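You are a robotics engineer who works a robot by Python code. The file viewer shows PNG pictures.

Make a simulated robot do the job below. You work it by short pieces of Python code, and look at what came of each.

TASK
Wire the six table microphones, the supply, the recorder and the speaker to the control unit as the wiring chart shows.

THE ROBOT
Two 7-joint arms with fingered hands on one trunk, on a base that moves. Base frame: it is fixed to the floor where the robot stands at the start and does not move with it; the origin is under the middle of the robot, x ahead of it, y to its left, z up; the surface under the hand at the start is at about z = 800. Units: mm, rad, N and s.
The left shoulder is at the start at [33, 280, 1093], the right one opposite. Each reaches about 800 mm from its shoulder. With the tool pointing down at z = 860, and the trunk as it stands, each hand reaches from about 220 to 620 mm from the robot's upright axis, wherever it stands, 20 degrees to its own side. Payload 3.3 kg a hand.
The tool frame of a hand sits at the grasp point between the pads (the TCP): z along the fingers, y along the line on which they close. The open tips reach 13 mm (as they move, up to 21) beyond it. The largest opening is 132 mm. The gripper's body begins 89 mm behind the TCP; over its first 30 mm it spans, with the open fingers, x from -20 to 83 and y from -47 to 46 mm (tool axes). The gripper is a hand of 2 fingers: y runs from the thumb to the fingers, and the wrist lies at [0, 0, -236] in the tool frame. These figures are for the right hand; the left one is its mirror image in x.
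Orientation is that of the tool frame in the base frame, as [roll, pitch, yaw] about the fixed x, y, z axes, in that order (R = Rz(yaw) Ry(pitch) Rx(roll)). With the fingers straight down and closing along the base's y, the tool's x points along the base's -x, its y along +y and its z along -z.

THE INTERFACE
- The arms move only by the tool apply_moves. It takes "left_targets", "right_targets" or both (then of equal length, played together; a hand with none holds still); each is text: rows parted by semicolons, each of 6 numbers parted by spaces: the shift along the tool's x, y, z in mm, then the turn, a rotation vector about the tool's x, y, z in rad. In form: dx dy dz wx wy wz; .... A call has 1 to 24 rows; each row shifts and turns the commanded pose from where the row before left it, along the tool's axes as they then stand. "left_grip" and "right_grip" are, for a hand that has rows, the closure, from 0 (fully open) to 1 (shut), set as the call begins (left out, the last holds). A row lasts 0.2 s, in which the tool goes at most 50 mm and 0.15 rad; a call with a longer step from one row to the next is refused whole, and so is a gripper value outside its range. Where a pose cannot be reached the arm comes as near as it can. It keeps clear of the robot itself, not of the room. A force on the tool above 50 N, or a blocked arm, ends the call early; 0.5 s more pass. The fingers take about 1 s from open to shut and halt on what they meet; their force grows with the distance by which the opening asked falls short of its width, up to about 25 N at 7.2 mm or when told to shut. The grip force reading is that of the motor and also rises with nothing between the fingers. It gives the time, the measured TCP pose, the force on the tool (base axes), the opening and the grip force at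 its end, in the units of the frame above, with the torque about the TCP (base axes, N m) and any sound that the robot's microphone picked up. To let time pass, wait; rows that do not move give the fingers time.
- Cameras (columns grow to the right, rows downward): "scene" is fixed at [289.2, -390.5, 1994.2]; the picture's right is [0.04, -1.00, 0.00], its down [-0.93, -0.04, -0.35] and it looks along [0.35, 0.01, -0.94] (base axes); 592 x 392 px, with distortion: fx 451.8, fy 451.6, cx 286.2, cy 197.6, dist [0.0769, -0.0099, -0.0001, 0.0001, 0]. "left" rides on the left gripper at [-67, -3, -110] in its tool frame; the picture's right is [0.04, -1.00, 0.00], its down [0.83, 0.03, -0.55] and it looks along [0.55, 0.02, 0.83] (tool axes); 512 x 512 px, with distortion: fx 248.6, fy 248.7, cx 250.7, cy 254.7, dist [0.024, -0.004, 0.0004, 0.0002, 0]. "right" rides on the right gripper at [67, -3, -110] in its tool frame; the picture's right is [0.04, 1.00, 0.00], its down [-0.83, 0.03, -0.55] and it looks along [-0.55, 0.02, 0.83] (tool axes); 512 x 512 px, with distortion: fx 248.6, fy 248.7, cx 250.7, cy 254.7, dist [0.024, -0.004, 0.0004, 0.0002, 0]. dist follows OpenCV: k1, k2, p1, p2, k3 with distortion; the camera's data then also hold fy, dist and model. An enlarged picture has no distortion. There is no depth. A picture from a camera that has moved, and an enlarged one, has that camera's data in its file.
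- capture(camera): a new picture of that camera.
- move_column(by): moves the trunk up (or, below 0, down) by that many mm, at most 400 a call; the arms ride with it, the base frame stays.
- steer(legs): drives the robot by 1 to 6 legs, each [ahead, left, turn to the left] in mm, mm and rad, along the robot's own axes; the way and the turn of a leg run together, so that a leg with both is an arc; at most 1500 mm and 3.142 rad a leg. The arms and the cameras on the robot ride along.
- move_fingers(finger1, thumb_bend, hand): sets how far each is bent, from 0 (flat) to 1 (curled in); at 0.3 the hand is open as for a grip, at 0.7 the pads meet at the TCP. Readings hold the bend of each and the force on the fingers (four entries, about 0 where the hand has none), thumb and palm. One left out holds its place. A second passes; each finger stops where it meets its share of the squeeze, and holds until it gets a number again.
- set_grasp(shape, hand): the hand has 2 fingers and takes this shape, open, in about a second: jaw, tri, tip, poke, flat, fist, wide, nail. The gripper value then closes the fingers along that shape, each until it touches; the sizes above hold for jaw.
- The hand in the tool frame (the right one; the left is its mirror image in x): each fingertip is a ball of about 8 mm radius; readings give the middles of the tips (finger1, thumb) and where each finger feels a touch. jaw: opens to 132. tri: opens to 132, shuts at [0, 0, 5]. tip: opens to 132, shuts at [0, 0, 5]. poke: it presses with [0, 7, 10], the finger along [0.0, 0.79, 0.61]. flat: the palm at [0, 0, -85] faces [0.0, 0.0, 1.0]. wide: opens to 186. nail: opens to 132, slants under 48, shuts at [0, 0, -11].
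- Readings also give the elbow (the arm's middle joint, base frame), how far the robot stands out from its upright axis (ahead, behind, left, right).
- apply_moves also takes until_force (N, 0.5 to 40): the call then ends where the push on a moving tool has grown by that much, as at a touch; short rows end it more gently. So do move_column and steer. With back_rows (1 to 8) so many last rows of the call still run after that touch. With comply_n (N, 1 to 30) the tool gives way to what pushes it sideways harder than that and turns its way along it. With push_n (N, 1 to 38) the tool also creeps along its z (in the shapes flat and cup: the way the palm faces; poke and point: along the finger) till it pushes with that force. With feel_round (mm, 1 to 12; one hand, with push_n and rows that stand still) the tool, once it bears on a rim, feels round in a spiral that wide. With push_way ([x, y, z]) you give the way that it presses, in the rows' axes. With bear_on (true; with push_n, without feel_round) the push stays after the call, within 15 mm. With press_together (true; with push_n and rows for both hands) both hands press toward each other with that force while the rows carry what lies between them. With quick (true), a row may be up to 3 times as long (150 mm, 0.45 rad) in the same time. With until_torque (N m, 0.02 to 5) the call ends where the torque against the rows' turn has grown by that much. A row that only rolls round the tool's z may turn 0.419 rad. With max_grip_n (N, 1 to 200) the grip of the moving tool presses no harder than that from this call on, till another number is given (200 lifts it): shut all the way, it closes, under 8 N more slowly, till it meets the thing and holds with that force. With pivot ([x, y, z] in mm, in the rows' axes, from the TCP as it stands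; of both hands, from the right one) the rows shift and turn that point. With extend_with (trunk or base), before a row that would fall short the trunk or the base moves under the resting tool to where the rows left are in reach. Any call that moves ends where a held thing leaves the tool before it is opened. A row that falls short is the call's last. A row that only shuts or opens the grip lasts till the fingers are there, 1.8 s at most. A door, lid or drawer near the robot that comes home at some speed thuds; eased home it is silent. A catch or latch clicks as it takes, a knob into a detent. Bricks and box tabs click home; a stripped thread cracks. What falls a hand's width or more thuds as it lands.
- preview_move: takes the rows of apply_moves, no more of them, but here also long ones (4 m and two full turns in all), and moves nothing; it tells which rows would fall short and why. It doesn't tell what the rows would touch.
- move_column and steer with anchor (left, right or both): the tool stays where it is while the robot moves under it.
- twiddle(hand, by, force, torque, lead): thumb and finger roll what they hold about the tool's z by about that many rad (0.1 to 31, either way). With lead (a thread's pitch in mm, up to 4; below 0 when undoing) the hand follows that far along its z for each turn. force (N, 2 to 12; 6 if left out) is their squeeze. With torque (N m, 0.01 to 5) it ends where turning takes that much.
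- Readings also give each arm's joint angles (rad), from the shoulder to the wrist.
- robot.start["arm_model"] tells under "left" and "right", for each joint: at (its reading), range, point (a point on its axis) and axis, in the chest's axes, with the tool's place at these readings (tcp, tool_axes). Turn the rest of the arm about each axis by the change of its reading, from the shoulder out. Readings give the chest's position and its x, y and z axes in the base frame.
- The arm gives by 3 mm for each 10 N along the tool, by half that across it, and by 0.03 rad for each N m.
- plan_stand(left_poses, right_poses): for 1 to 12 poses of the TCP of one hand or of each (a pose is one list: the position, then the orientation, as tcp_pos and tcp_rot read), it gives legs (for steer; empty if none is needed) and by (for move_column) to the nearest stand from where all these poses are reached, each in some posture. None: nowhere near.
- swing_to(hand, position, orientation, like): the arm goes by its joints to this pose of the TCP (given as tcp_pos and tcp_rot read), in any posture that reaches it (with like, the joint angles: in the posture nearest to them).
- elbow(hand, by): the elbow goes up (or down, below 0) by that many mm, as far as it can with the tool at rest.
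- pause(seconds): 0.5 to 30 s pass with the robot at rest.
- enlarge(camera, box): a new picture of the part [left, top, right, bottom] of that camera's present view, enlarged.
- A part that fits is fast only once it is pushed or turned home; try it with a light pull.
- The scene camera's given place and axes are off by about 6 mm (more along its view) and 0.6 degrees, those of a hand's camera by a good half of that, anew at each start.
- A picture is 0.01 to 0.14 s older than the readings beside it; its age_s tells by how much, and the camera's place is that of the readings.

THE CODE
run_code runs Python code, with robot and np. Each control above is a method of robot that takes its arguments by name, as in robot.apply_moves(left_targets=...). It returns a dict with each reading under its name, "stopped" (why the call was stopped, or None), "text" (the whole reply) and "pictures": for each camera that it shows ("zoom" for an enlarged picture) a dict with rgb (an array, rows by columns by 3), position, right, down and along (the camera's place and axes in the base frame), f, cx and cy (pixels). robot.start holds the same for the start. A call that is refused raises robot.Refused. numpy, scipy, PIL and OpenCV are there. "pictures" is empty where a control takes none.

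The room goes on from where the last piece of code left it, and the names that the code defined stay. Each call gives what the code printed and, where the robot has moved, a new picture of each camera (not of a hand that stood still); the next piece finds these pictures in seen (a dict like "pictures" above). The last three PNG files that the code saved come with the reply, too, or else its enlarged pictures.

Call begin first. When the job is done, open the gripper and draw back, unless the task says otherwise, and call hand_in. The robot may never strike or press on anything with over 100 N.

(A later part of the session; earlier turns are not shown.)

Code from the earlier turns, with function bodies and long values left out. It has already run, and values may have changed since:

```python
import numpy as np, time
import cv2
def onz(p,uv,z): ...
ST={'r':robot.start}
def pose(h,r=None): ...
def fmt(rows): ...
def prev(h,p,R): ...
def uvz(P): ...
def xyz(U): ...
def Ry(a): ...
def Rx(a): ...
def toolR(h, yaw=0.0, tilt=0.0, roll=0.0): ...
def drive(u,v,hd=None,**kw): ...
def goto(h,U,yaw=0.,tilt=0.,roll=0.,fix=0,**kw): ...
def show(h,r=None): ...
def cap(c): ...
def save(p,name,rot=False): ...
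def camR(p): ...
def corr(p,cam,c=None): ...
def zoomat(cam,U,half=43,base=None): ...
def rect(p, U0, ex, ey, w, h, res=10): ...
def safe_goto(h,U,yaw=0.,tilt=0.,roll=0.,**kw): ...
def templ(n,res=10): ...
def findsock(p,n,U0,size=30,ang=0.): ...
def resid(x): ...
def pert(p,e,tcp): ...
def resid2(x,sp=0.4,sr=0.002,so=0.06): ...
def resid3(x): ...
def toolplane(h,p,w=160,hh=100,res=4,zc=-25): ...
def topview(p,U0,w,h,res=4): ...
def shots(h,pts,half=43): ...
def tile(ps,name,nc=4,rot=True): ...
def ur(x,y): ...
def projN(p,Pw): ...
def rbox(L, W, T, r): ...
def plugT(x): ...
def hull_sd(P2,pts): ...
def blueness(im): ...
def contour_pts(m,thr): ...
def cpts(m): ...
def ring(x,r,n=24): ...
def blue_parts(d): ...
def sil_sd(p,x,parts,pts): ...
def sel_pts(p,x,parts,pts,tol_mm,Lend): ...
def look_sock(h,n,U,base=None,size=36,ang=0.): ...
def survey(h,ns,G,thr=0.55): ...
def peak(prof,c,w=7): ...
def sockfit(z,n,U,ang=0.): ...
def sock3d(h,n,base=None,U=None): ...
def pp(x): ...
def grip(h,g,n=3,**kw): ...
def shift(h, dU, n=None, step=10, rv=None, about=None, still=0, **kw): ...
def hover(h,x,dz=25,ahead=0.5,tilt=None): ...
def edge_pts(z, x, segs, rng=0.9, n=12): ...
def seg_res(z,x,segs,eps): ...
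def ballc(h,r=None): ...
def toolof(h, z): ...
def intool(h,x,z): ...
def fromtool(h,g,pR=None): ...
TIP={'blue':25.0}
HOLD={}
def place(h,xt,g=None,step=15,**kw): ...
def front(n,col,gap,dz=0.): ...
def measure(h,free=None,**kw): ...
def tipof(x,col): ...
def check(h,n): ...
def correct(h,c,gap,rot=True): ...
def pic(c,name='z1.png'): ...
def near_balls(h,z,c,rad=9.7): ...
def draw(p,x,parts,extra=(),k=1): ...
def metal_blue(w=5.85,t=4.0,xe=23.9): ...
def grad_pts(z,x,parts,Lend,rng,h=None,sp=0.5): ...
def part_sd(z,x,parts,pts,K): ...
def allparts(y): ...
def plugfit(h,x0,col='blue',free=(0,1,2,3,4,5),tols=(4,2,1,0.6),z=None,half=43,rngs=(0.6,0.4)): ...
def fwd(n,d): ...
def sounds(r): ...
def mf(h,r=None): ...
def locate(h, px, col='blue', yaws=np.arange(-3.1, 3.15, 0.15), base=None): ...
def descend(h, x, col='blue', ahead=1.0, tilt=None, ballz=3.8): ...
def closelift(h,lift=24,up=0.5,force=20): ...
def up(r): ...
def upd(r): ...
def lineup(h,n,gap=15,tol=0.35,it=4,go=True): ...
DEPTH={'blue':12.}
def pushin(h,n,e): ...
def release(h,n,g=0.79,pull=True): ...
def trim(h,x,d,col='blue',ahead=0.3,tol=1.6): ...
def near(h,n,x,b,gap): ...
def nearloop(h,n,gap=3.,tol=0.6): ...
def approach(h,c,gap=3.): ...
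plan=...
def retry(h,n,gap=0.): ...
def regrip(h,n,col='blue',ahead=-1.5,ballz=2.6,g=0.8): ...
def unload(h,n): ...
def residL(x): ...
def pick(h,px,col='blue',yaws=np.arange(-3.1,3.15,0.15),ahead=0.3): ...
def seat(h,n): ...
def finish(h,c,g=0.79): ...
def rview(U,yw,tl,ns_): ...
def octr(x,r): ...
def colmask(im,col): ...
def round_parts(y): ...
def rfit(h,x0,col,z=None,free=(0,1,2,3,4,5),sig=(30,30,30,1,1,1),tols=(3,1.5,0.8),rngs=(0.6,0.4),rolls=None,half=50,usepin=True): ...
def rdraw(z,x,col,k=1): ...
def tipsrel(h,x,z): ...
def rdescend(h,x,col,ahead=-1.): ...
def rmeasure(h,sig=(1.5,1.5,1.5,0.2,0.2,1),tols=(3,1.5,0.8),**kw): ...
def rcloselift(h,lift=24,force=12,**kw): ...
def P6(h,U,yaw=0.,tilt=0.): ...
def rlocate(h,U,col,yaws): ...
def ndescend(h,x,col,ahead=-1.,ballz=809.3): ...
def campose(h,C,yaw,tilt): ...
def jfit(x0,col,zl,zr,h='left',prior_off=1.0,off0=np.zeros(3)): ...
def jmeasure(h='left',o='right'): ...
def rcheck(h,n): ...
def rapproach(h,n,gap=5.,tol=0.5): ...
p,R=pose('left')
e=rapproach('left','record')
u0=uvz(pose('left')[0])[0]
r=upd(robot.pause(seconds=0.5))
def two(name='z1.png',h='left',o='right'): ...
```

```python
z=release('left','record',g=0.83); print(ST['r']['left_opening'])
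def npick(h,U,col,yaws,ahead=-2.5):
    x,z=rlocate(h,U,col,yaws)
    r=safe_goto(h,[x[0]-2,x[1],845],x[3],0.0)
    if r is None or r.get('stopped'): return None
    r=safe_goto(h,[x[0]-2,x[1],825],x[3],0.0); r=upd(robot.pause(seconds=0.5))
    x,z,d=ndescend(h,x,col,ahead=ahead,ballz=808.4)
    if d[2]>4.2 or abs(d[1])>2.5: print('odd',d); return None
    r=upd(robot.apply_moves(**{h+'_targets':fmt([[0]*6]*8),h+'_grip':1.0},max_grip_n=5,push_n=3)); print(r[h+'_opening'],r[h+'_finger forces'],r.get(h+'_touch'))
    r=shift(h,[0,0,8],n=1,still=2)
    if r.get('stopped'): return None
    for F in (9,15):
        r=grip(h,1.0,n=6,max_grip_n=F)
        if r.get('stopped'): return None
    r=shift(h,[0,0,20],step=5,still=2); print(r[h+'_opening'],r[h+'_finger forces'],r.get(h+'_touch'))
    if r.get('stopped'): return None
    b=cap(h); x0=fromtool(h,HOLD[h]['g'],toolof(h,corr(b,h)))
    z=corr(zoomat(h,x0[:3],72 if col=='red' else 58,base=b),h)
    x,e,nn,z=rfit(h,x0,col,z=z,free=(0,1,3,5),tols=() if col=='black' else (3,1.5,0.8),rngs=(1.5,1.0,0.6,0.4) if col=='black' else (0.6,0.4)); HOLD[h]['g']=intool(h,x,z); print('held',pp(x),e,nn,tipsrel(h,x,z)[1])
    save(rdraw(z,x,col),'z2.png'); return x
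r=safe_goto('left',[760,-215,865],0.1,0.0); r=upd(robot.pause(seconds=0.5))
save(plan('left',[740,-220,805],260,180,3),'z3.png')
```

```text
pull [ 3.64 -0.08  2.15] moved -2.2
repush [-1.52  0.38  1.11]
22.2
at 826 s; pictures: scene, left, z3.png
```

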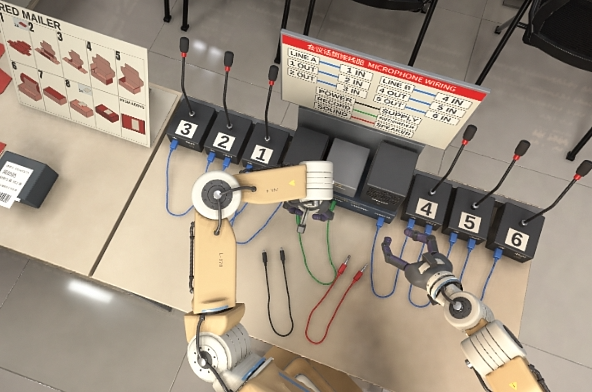

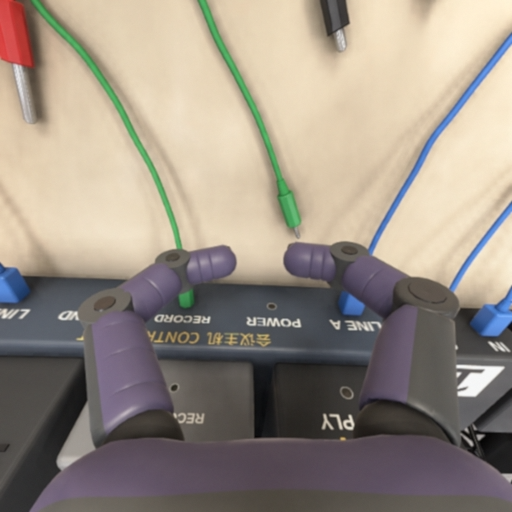

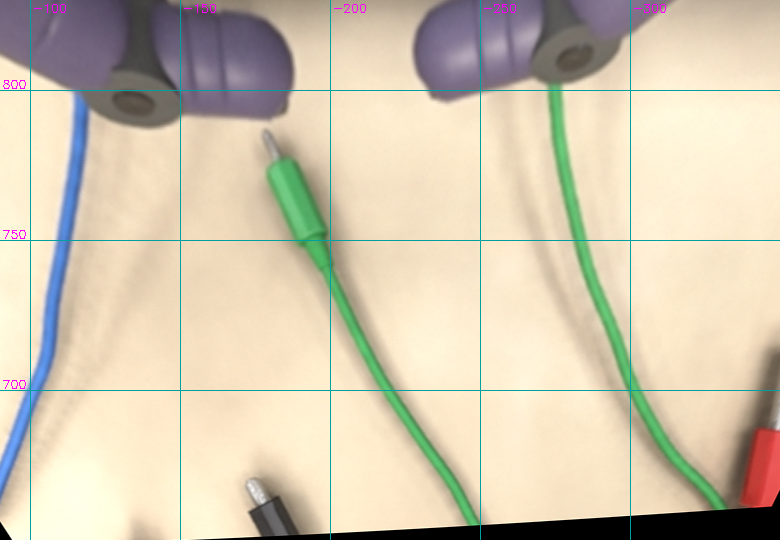

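```python
x=npick('left',[763,-189,806],'green',np.arange(0.1,0.8,0.1))
def carry(h,n,gap=20,via=None):
    col=HOLD[h]['col']; x=fromtool(h,HOLD[h]['g'])
    for T in ([] if via is None else via)+[front(n,col,gap)[:4]]:
        x=fromtool(h,HOLD[h]['g']); r=shift(h,np.array(T[:3])-x[:3],rv=[0,0,T[3]-x[3]],about=x[:3],step=8,still=2)
        if r.get('stopped'): return False
    show(h); print(r[h+'_finger forces']); return True
if x is not None:
    ok=carry('left','recorder',via=[[765,-205,880,0.2]])
    x,zl,b=jmeasure()
    U,sc,size,im=sock3d('left','recorder',b); print(U,sc,size,U-tipof(x,'green'))
```

```text
located [ 762.16 -188.98  805.42]  ypr [24.3  0.  14.6] score 0.82 res 0.026 n 344
 plug [ 761.43 -190.93  804.83]  ypr [24.3  0.  -6.8] res 0.033 n 339 to go [ -1.45  -3.65 -10.7 ] dyaw 0.1
 plug [ 761.51 -191.65  806.35]  ypr [24.2  0.  -7.8] res 0.036 n 331 to go [  0.71  -0.12 -12.43] dyaw -0.2
STOPPED: stopped in row 8 (left hand): the force on the tool changed by as much as was asked; the c
 tips from plug middle (ahead,left,up) [-2.48 -1.19  1.22] res 0.028 touch None [0.2, 0.1, 0.0, 0.0, 0.0, 0.0]
9.4 [6.0, 0.0, 0.0, 0.1, 5.3, 0.0] [[-0.2, 6.7, -8.7], [0.3, -8.8, -9.4]]
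6.4 [12.2, 0.0, 0.0, 0.1, 12.2, 0.0] [[-0.2, 5.3, -10.8], [0.4, -6.9, -10.6]]
held [ 762.57 -190.17  831.99]  ypr [ 24.4   0.  -10.1] 0.07909621414264584 164 [-3.36 -0.88  2.02]
left uvz [ 801.45 -265.18  883.  ] yaw,roll,tilt deg [0.13 0.38 0.17] F [-0.14 -1.52  0.2 ] open 6.4 gf 15.4 q [2.183, 0.59, -2.229, 1.377, -1.339, 0.494, 1.134]
[12.0, 0.0, 0.0, 0.0, 12.3, 0.0]
joint [ 804.58 -264.35  894.03]  ypr [ 0.   1.4 -0.3] off [-0.46 -0.99 -1.25] inliers 273 of 388
tips rel [-2.84 -0.9   1.6 ]
[ 849.6  -262.27  893.6 ] 0.5095424056053162 [5.16 5.16] [18.46  2.08 -1.06]
at 844 s; pictures: scene, left, z2.png, z1.png
```

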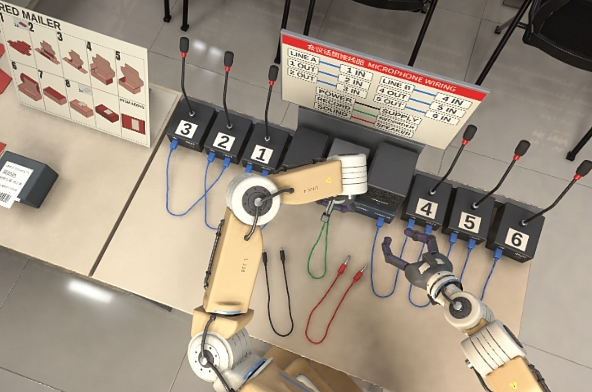

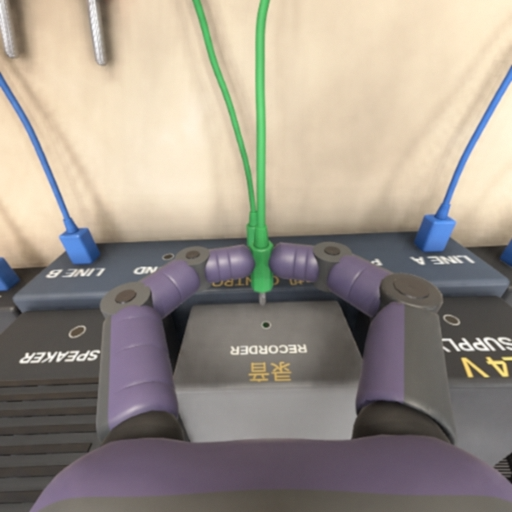

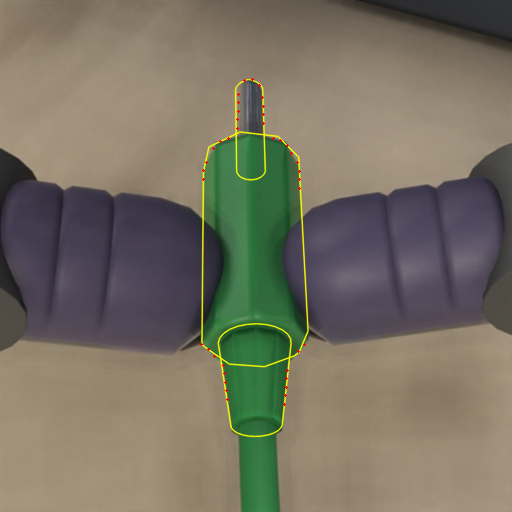

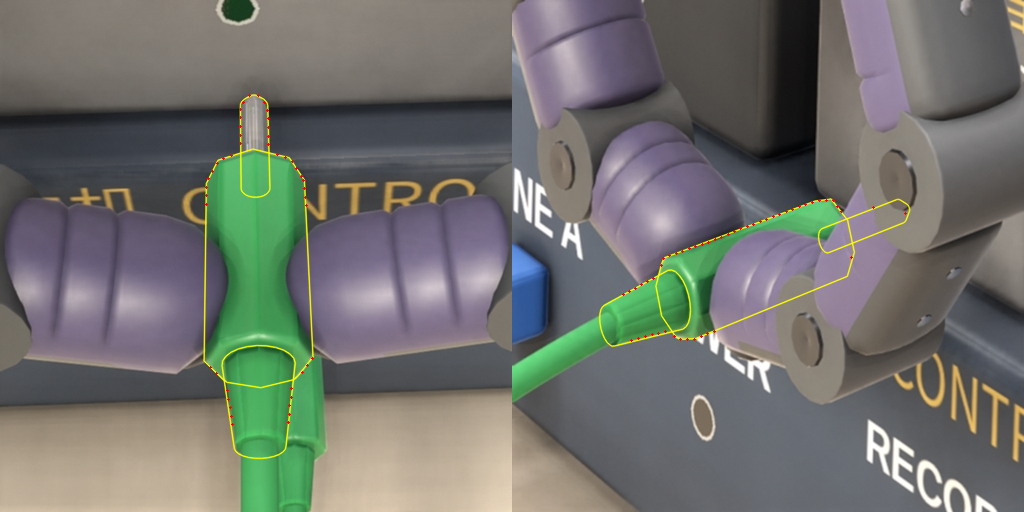

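```python
def rapproach(h,n,gap=5.5,tol=0.5):
    e,x,sc=rcheck(h,n)
    for i in range(5):
        if sc<0.38 or not np.isfinite(e).all() or np.abs(e[1:]).max()>5: return None
        if abs(e[0]-gap)<2 and np.abs(e[1:]).max()<tol: break
        far=abs(e[0]-gap)>=2
        r=shift(h,[e[0]-gap if far else 0,e[1]*(1 if far else .8),e[2]*(1 if far else .8)],step=3,still=3,until_force=3)
        if r.get('stopped'): return None
        e,x,sc=rcheck(h,n)
    return e
def rpush(h,n,e,home=True):
    col=HOLD[h]['col']; u0=uvz(pose(h)[0])[0]; hd=[]
    r=shift(h,[e[0]+DEPTH[col],0,0],step=1,until_force=4); d=uvz(pose(h)[0])[0]-u0-e[0]; print('depth %.1f'%d,mf(h),r[h+'_finger forces']); hd.append(r.get('heard'))
    if d<2.5 or not home: two('z2.png'); return False
    r=shift(h,[DEPTH[col]-d+4,0,0],step=0.7,until_force=12); hd.append(r.get('heard')); r=upd(robot.pause(seconds=0.5)); hd.append(r.get('heard'))
    print('depth %.1f'%(uvz(pose(h)[0])[0]-u0-e[0]),mf(h),r[h+'_finger forces']); two('z2.png')
    return any(hd)
p,R=pose('left'); t=prev('left',p+xyz([40,0,0]),R); print(t)
e=rapproach('left','recorder')
ok=e is not None and np.abs(e[1:]).max()<0.7 and rpush('left','recorder',e)
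```

```text
every row is in reach
left fingertips at the last pose, as now bent (base frame): [[715.0, -521.0, 895.0], [722.0, -500.0, 896.0]]
plug [ 804.58 -264.35  894.03]  ypr [ 0.   1.4 -0.3] res 0.032 | socket [ 849.62 -262.27  893.59] 0.51 socket-tip [18.48  2.08 -1.08]
plug [ 817.24 -260.43  892.05]  ypr [ 0.1  1.3 -0.4] res 0.033 | socket [ 850.22 -261.75  892.82] 0.60 socket-tip [ 6.42 -1.35  0.17]
plug [ 816.64 -262.86  892.16]  ypr [ 0.3  1.4 -0.5] res 0.038 | socket [ 849.44 -262.28  892.41] 0.62 socket-tip [ 6.24  0.45 -0.39]
STOPPED: stopped in row 12 (left hand): the force on the tool changed by as much as was asked; the 
depth 2.2 [-1.82  1.72  1.1 ] [12.7, 0.1, 0.0, 0.0, 14.0, 0.0]
at 850 s; pictures: scene, left, z1.png, z2.png
```

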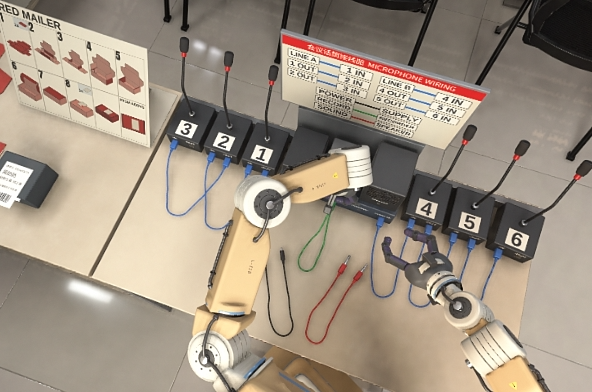

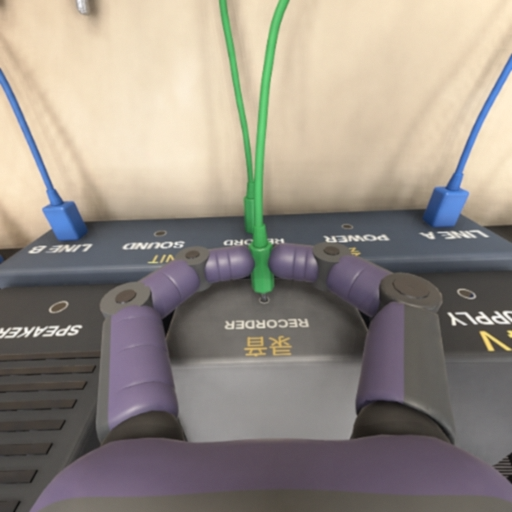

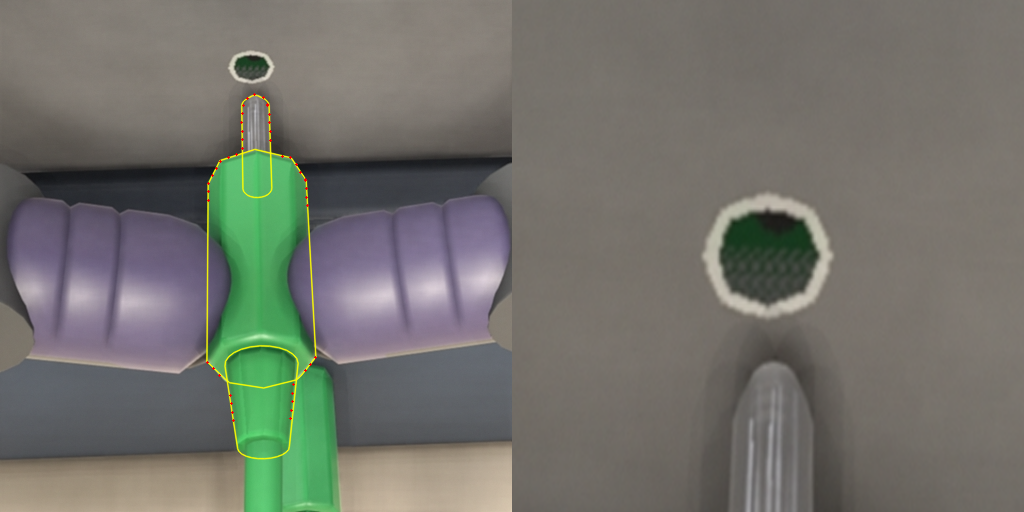

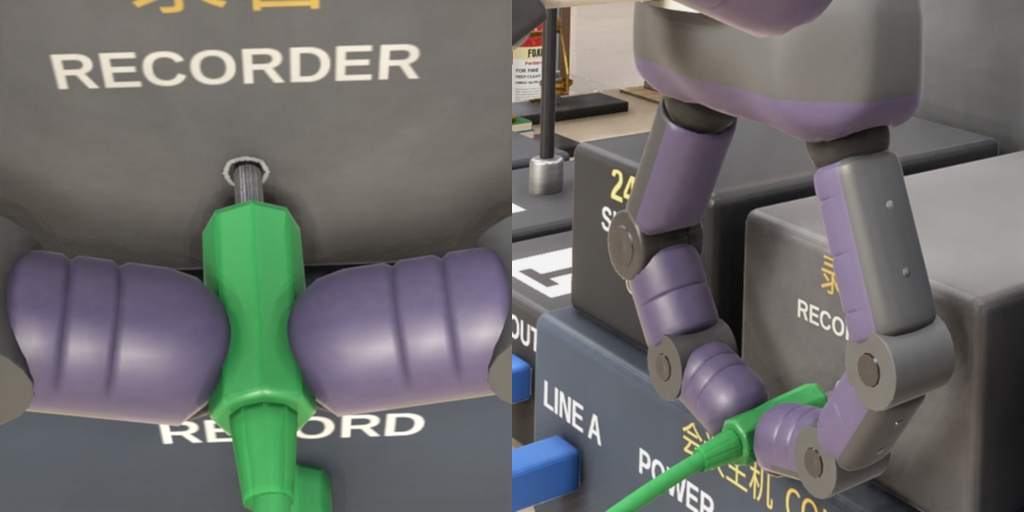

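```python
r=shift('left',[0,0.5,0.2],n=1,still=3); print(mf('left'))
r=shift('left',[14,0,0],step=0.7,until_force=12); r=upd(robot.pause(seconds=0.5)); show('left'); print(mf('left'),r['left_finger forces']); two()
```

```text
[-0.26  0.35  0.44]
left uvz [ 836.13 -265.54  883.8 ] yaw,roll,tilt deg [0.31 0.38 0.29] F [-6.07  0.56  1.2 ] open 6.4 gf 14.8 q [2.126, 0.476, -2.316, 1.093, -1.33, 0.604, 0.965]
[-6.27  0.33  1.34] [13.4, 0.1, 0.0, 0.1, 14.2, 0.0]
at 856 s; pictures: scene, left, z1.png
```

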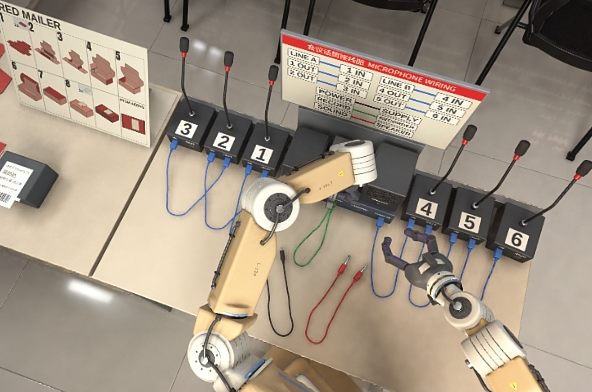

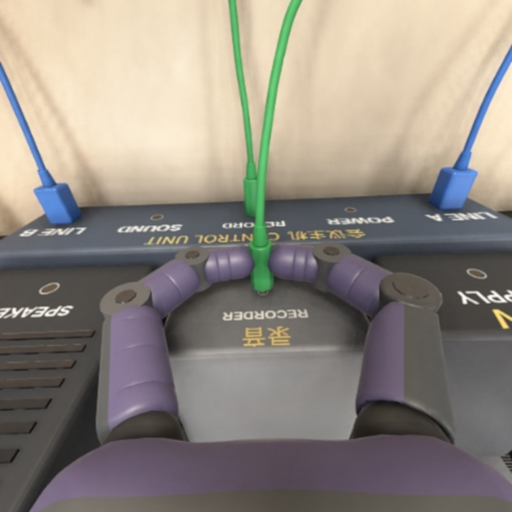

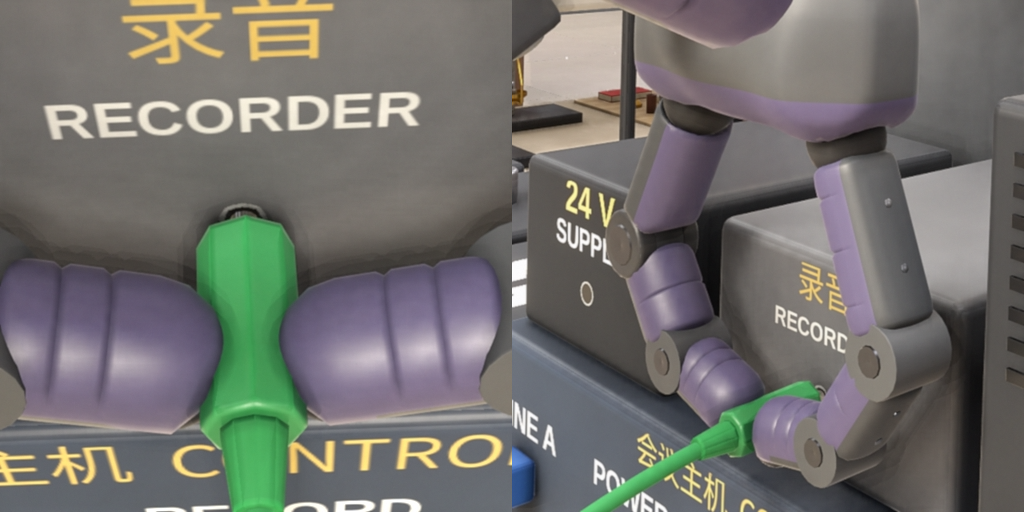

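```python
for i in range(3):
    r=shift('left',[3.5,0,0],step=0.7,until_force=7); hd=r.get('heard'); r=upd(robot.pause(seconds=0.5)); print(uvz(r['left_tcp_pos']),mf('left'),r['left_finger forces'],r.get('left_touch'))
    if hd or r.get('heard') or mf('left')[0]<-11 or abs(r['left_finger forces'][0]-r['left_finger forces'][4])>3: break
two()
```

```text
[ 838.61 -264.11  883.  ] [-7.96  0.35  1.91] [13.6, 0.0, 0.0, 0.1, 14.2, 0.0] [[0.3, 4.8, -11.0], [-0.4, -6.2, -11.1]]
HEARD: snap
[ 843.04 -264.47  883.8 ] [-8.16  0.48  1.43] [13.6, 0.1, 0.0, 0.1, 14.2, 0.0] [[-0.1, 4.9, -10.9], [-0.3, -6.4, -11.3]]
at 859 s; pictures: scene, left, z1.png
```

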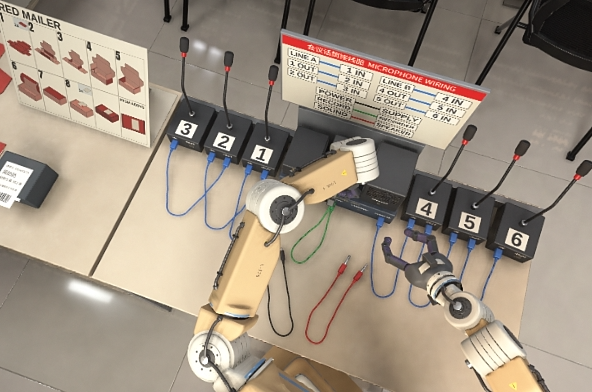

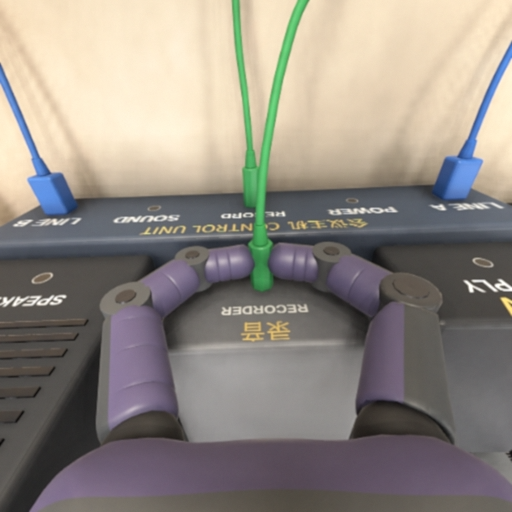

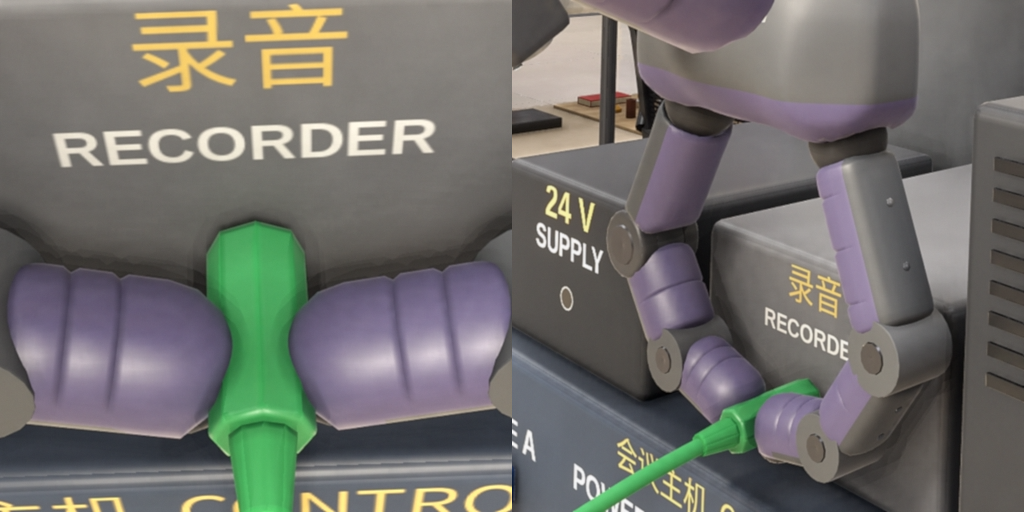

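```python
r=shift('left',[2.5,0,0],step=0.7,until_force=5); r=upd(robot.pause(seconds=0.5)); print(uvz(r['left_tcp_pos']),mf('left'),r['left_finger forces'])
unload('left','recorder')
r=grip('left',0.885,n=5); print(r['left_opening'],r['left_finger forces'],mf('left'))
r=shift('left',[-16,0,1],step=2,until_force=3); print(r['left_finger forces'],mf('left'))
r=grip('left',0.83); r=shift('left',[-10,0,35],step=8); r=upd(robot.pause(seconds=0.5))
two()
```

```text
[ 843.78 -262.86  883.9 ] [-9.35 -0.3   1.52] [14.1, 0.0, 0.1, 0.0, 14.3, 0.0]
unloaded [-1.97 -0.13  1.69]
15.1 [0.1, 0.1, 0.1, 0.0, 0.1, 0.0] [-0.25 -0.17  0.7 ]
[0.1, 0.0, 0.0, 0.0, 0.0, 0.1] [ 0.16  0.16 -0.4 ]
at 871 s; pictures: scene, left, z1.png
```

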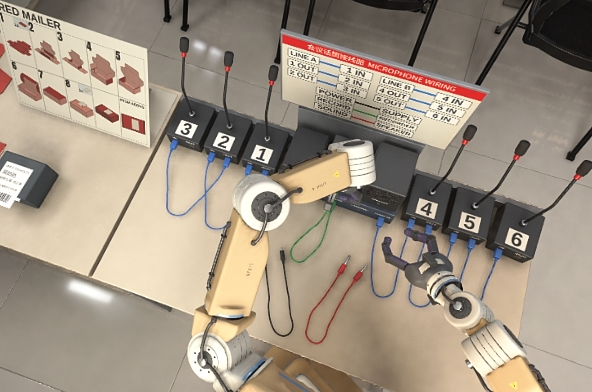

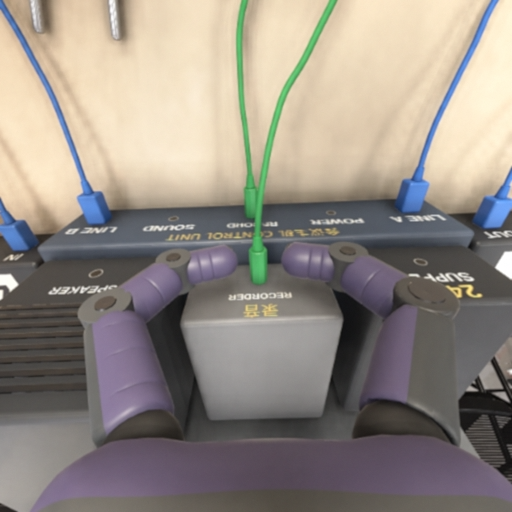

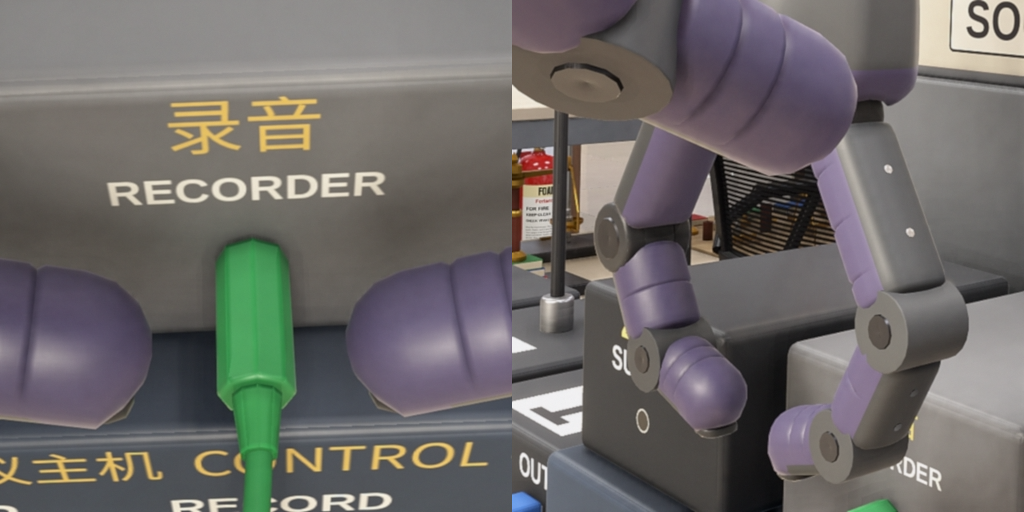

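```python
r=safe_goto('left',[760,-220,940],0,0.0); r=safe_goto('left',[600,-180,930],0,0.0); r=upd(robot.pause(seconds=0.5))
save(plan('left',[640,-200,805],400,320,2.5),'z1.png')
save(zoomat('right',[700,-220,820],110) or cap('right'),'z2.png',True)
```

```text
at 874 s; pictures: scene, left, z1.png, z2.png
```

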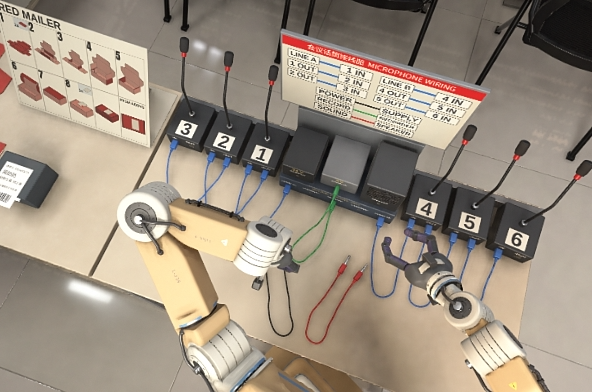

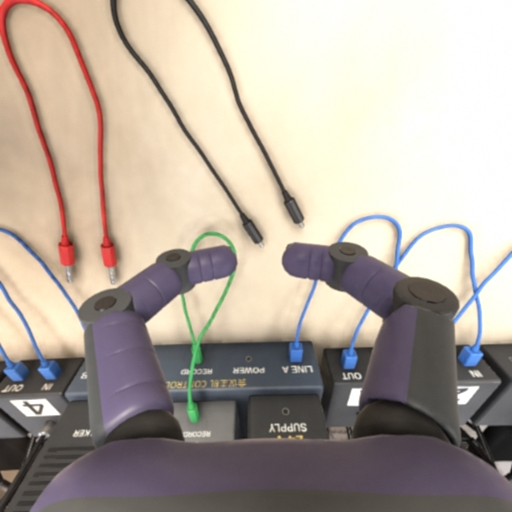

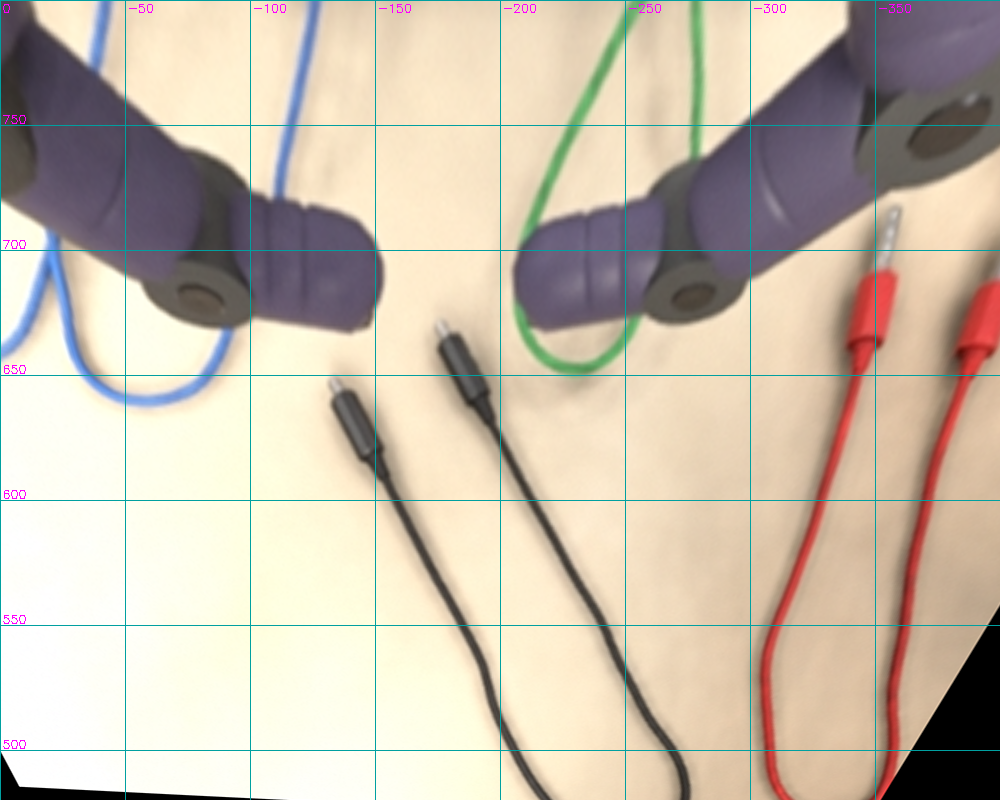

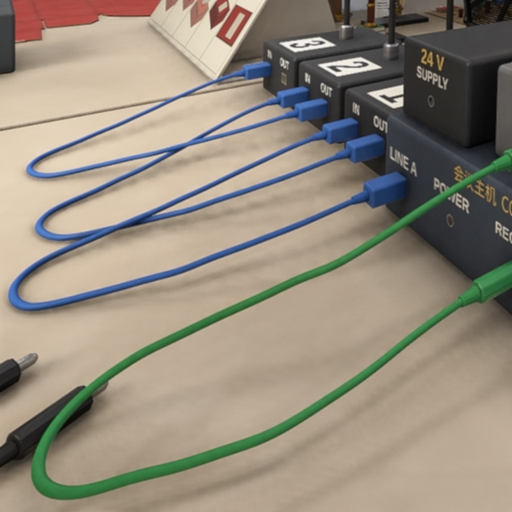

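```python
def jdrag(h,U,col,yaws,to,ahead=-3):
    x,z=rlocate(h,U,col,yaws)
    r=hover(h,x,dz=45,tilt=0.0)
    if r is None: return None
    r=hover(h,x,tilt=0.0); r=upd(robot.pause(seconds=0.5))
    o=rdescend(h,x,col,ahead=ahead)
    if o is None: return None
    x,z,d=o
    if d[2]>5.5 or abs(d[1])>3: print('odd',d); return None
    r=grip(h,1.0,n=8,max_grip_n=4); print(r[h+'_opening'],r[h+'_finger forces'],mf(h))
    r=shift(h,[0,0,0.7],n=1)
    r=shift(h,[to[0]-x[0],to[1]-x[1],0],rv=[0,0,to[2]-x[3]],about=x[:3],step=3,still=2) if np.hypot(to[0]-x[0],to[1]-x[1])<60 else shift(h,[to[0]-x[0],to[1]-x[1],0],rv=[0,0,to[2]-x[3]],about=x[:3],n=21,still=2)
    print(r[h+'_opening'],r[h+'_finger forces'],mf(h))
    r=grip(h,0.82); r=shift(h,[0,0,45],step=8,still=2); return x
r=upd(robot.set_grasp(shape='jaw',hand='left')); r=grip('left',0.82,n=6)
r=safe_goto('left',[615,-150,875],0.48,0.0); r=upd(robot.pause(seconds=0.5))
x=jdrag('left',[629,-142,806],'black',np.arange(0.2,0.8,0.1),[585,-75,0.8])
```

```text
located [ 629.1  -143.34  805.42]  ypr [27.7  0.  -7.5] score 0.89 res 0.023 n 311
 plug [ 628.6  -142.92  804.83]  ypr [27.8  0.   1.2] res 0.020 n 321 to go [ -4.42  -1.69 -10.25] dyaw -0.3
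 plug [ 629.79 -143.55  805.66]  ypr [27.8  0.   0.8] res 0.009 n 294 to go [ -0.32   0.13 -11.12] dyaw 0.2
STOPPED: stopped in row 8 (left hand): the force on the tool changed by as much as was asked; the c
 tips from plug middle (ahead,left,up) [-2.39 -2.08  5.4 ] res 0.023 touch [None, [-1.4, -21.8, 13.9]]
STOPPED: stopped in row 8 (left hand): the force on the tool changed by as much as was asked; the c
 tips from plug middle (ahead,left,up) [-3.09  0.69  4.65] res 0.026 touch None
7.4 [3.6, 0.0, 0.1, 0.1, 3.6, 0.0] [ 0.16 -0.02  0.17]
7.4 [6.0, 0.1, 0.1, 0.0, 5.1, 0.0] [0.35 0.53 3.5 ]
at 897 s; pictures: scene, left, z1.png
```

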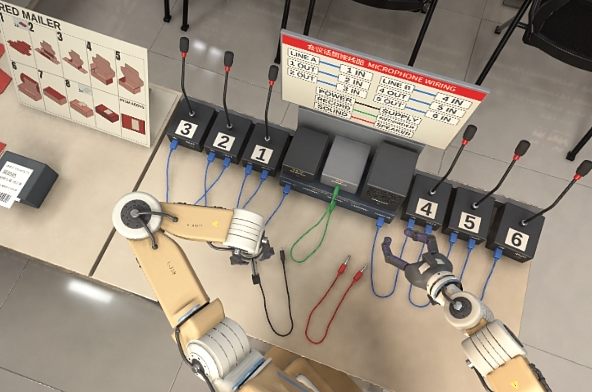

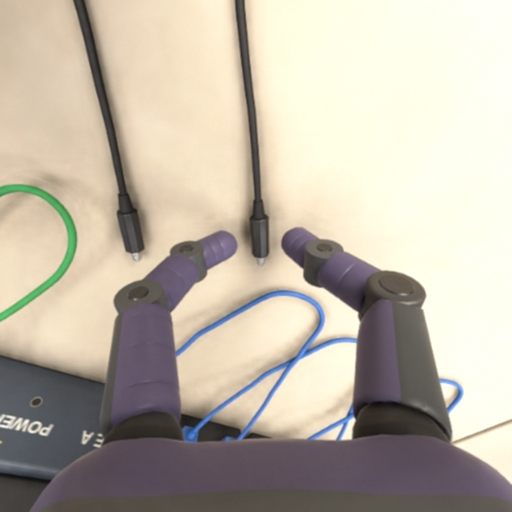

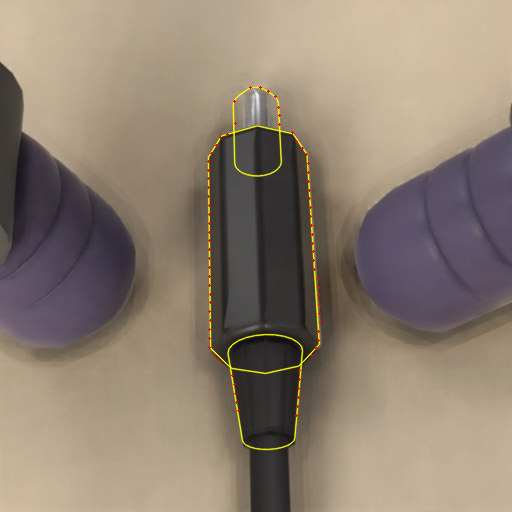

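```python
bc=corr(cap('left'),'left'); Uk=uvz(onz(bc,(131,230),806)); print(Uk, uvz(onz(bc,(260,235),806)))
r=safe_goto('left',[Uk[0]-12,Uk[1]-4,875],0.5,0.0); r=upd(robot.pause(seconds=0.5))
x=jdrag('left',Uk,'black',np.arange(0.2,0.9,0.1),[630,-148,0.6],ahead=-6)
save(plan('left',[640,-150,805],300,220,3),'z2.png')
```

```text
[ 651.15 -186.24  806.  ] [ 612.49 -117.87  806.  ]
located [ 650.57 -185.97  805.42]  ypr [27.6  0.   6.5] score 0.89 res 0.030 n 325
 plug [ 651.43 -186.03  803.89]  ypr [27.8  0.   2.4] res 0.024 n 306 to go [-2.48 -1.11 -9.94] dyaw 0.1
 plug [ 653.18 -186.79  803.66]  ypr [27.7  0.   2.5] res 0.027 n 295 to go [  0.09  -0.36 -12.06] dyaw 0.1
STOPPED: stopped in row 7 (left hand): the force on the tool changed by as much as was asked; the c
 tips from plug middle (ahead,left,up) [-5.28 -1.87  4.63] res 0.022 touch [[-0.8, 18.3, 14.9], [0.3, -23.7, 13.5]]
STOPPED: stopped in row 6 (left hand): the force on the tool changed by as much as was asked; the c
 tips from plug middle (ahead,left,up) [-5.8   1.18  4.33] res 0.034 touch [None, [0.2, -23.4, 14.1]]
5.3 [5.8, 0.1, 0.1, 0.0, 4.8, 0.0] [0.04 0.27 1.85]
5.1 [4.5, 0.0, 0.0, 0.0, 4.3, 0.0] [ 0.05 -0.23  0.31]
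at 916 s; pictures: scene, left, z1.png, z2.png
```

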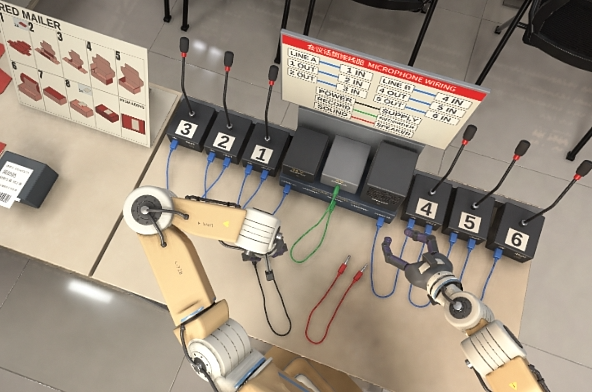

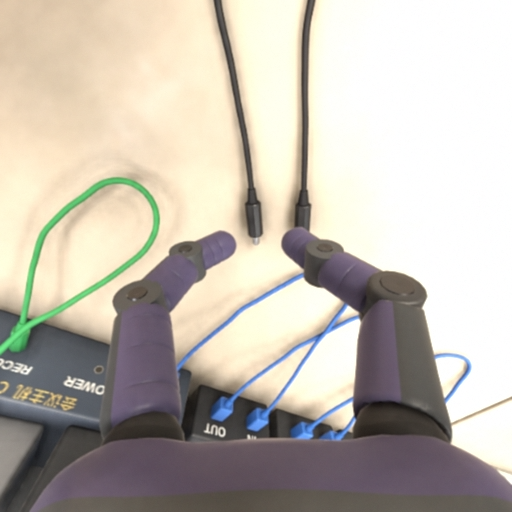

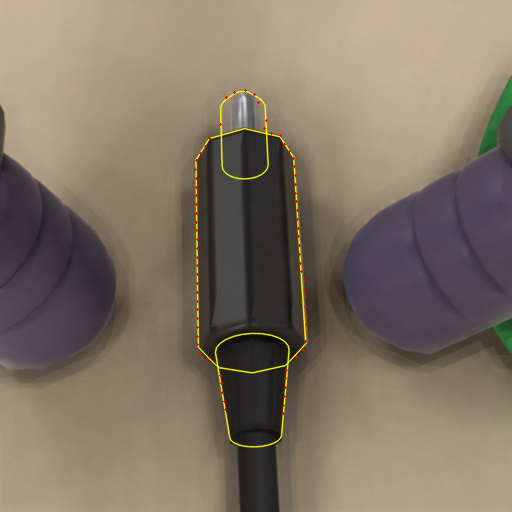

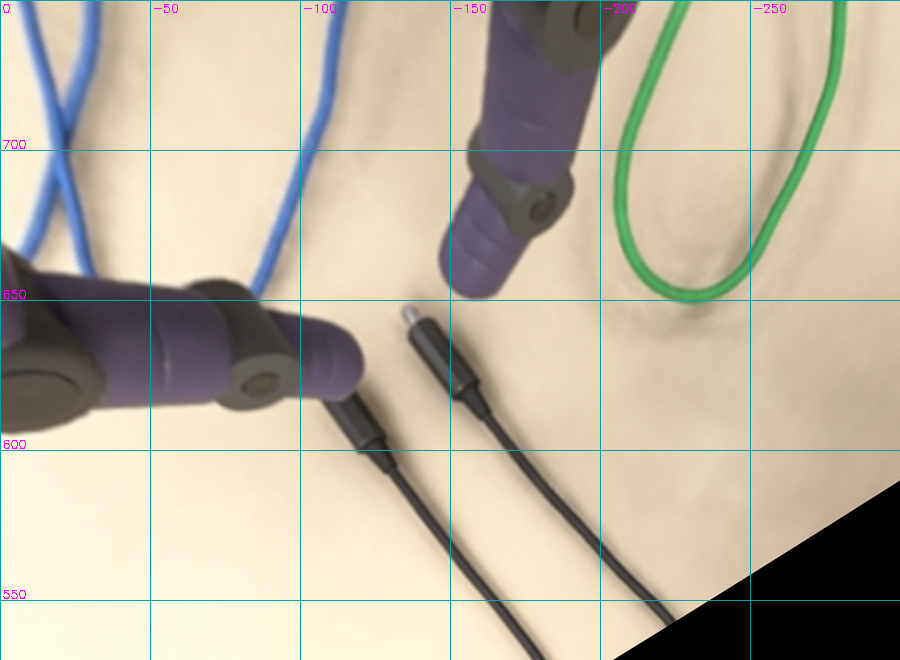

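```python
print(prev('left',xyz([585,-75,815]),toolR('left',0.8))[:400])
print(prev('left',xyz([668,-146,815]),toolR('left',0.25))[:200])
r=grip('left',0.85,n=4); print(r['left_opening'])
x=jdrag('left',[631,-148,806],'black',np.arange(0.3,0.9,0.1),[670,-146,0.25],ahead=0)
save(plan('left',[660,-150,805],300,220,3),'z2.png')
```

```text
left hand would fall short: row 1 (row 1: joint 3, 4, 5 at its end (1 is at the shoulder); short by 65.0 mm and 0.14 rad; another posture of the arm reaches the last pose; with extend_with the robot looks for a place from which the rows are in reach)
left fingertips at the last pose, as now bent (base frame): [[543.0, -270.0, 810.0], [523.0, -234.0, 811.0]]
every row is in reach
left fingertips at the last pose, as now bent (base frame): [[590.0, -365.0, 810.0], [592.0, -324.0, 811.0]]
18.4
located [ 629.4  -148.17  805.42]  ypr [ 36.6   0.  -10.4] score 0.81 res 0.038 n 318
 plug [ 631.09 -147.99  804.92]  ypr [36.6  0.  -4.6] res 0.022 n 324 to go [-1.97  3.03 -8.93] dyaw 0.1
 plug [ 631.59 -147.79  804.4 ]  ypr [36.8  0.   1. ] res 0.024 n 304 to go [  0.51  -0.91 -11.39] dyaw 0.1
STOPPED: stopped in row 7 (left hand): the force on the tool changed by as much as was asked; the c
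 tips from plug middle (ahead,left,up) [ 0.82 -0.88  4.97] res 0.037 touch [[-1.4, 16.8, 14.3], [-0.3, -20.0, 14.3]]
7.0 [3.7, 0.1, 0.1, 0.0, 4.1, 0.0] [-0.1   0.15  0.56]
6.9 [3.7, 0.0, 0.0, 0.0, 3.9, 0.0] [ 0.35 -0.14 -0.12]
at 931 s; pictures: scene, left, z1.png, z2.png
```

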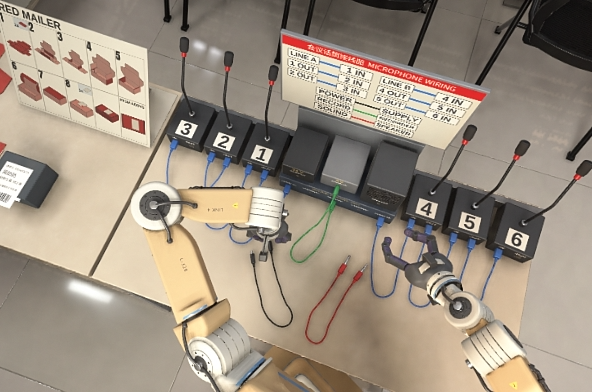

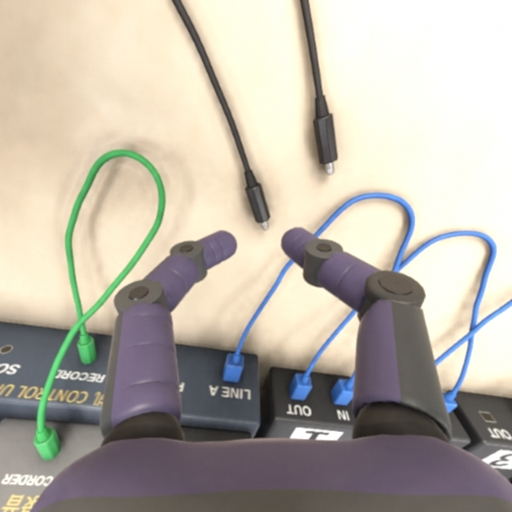

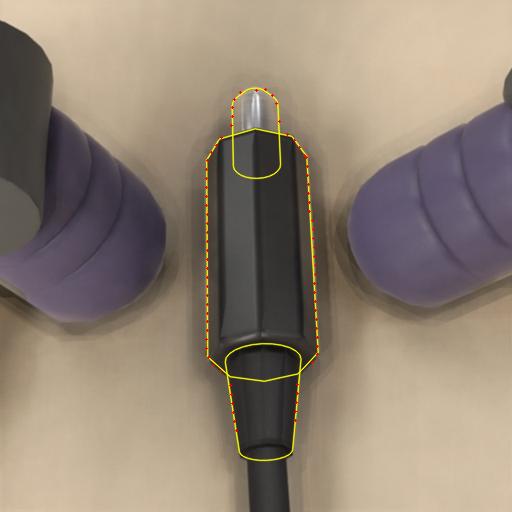

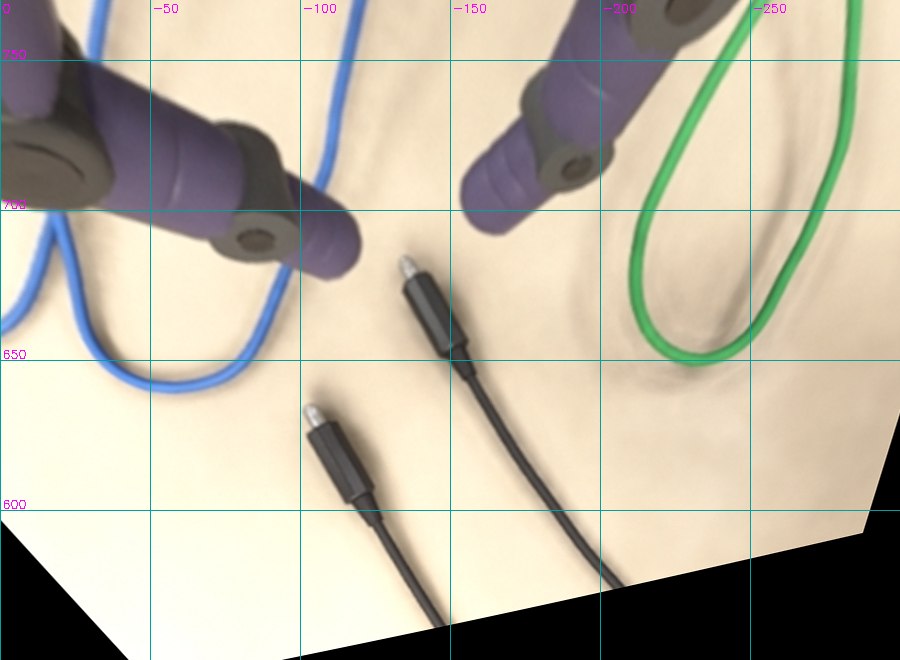

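```python
x=jdrag('left',[665,-145,806],'black',np.arange(0.2,0.8,0.1),[688,-148,0.45],ahead=0)
r=upd(robot.set_grasp(shape='nail',hand='left')); r=grip('left',0.84,n=6); r=upd(robot.pause(seconds=1.0)); print(r['left_opening'],r['left_fingertips'])
save(plan('left',[680,-150,805],300,220,3),'z2.png')
```

```text
located [ 664.41 -145.08  805.42]  ypr [29.4  0.   0.6] score 0.81 res 0.025 n 339
 plug [ 662.65 -144.79  805.65]  ypr [29.4  0.  -4.9] res 0.027 n 325 to go [-1.34  0.03 -8.13] dyaw 0.2
 plug [ 664.03 -144.95  804.27]  ypr [29.4  0.   2. ] res 0.025 n 304 to go [  0.48   0.89 -11.68] dyaw -0.2
 tips from plug middle (ahead,left,up) [-1.27 -1.27  4.47] res 0.021 touch [[1.3, 19.4, 15.2], [1.1, -23.0, 14.0]]
6.3 [4.0, 0.1, 0.0, 0.0, 6.4, 0.0] [0.01 0.43 2.72]
6.0 [4.1, 0.0, 0.0, 0.0, 5.5, 0.0] [-0.87 -0.29  2.24]
20.7 [[-0.5, 20.2, -10.6], [0.3, -19.0, -11.2]]
at 951 s; pictures: scene, left, z1.png, z2.png
```

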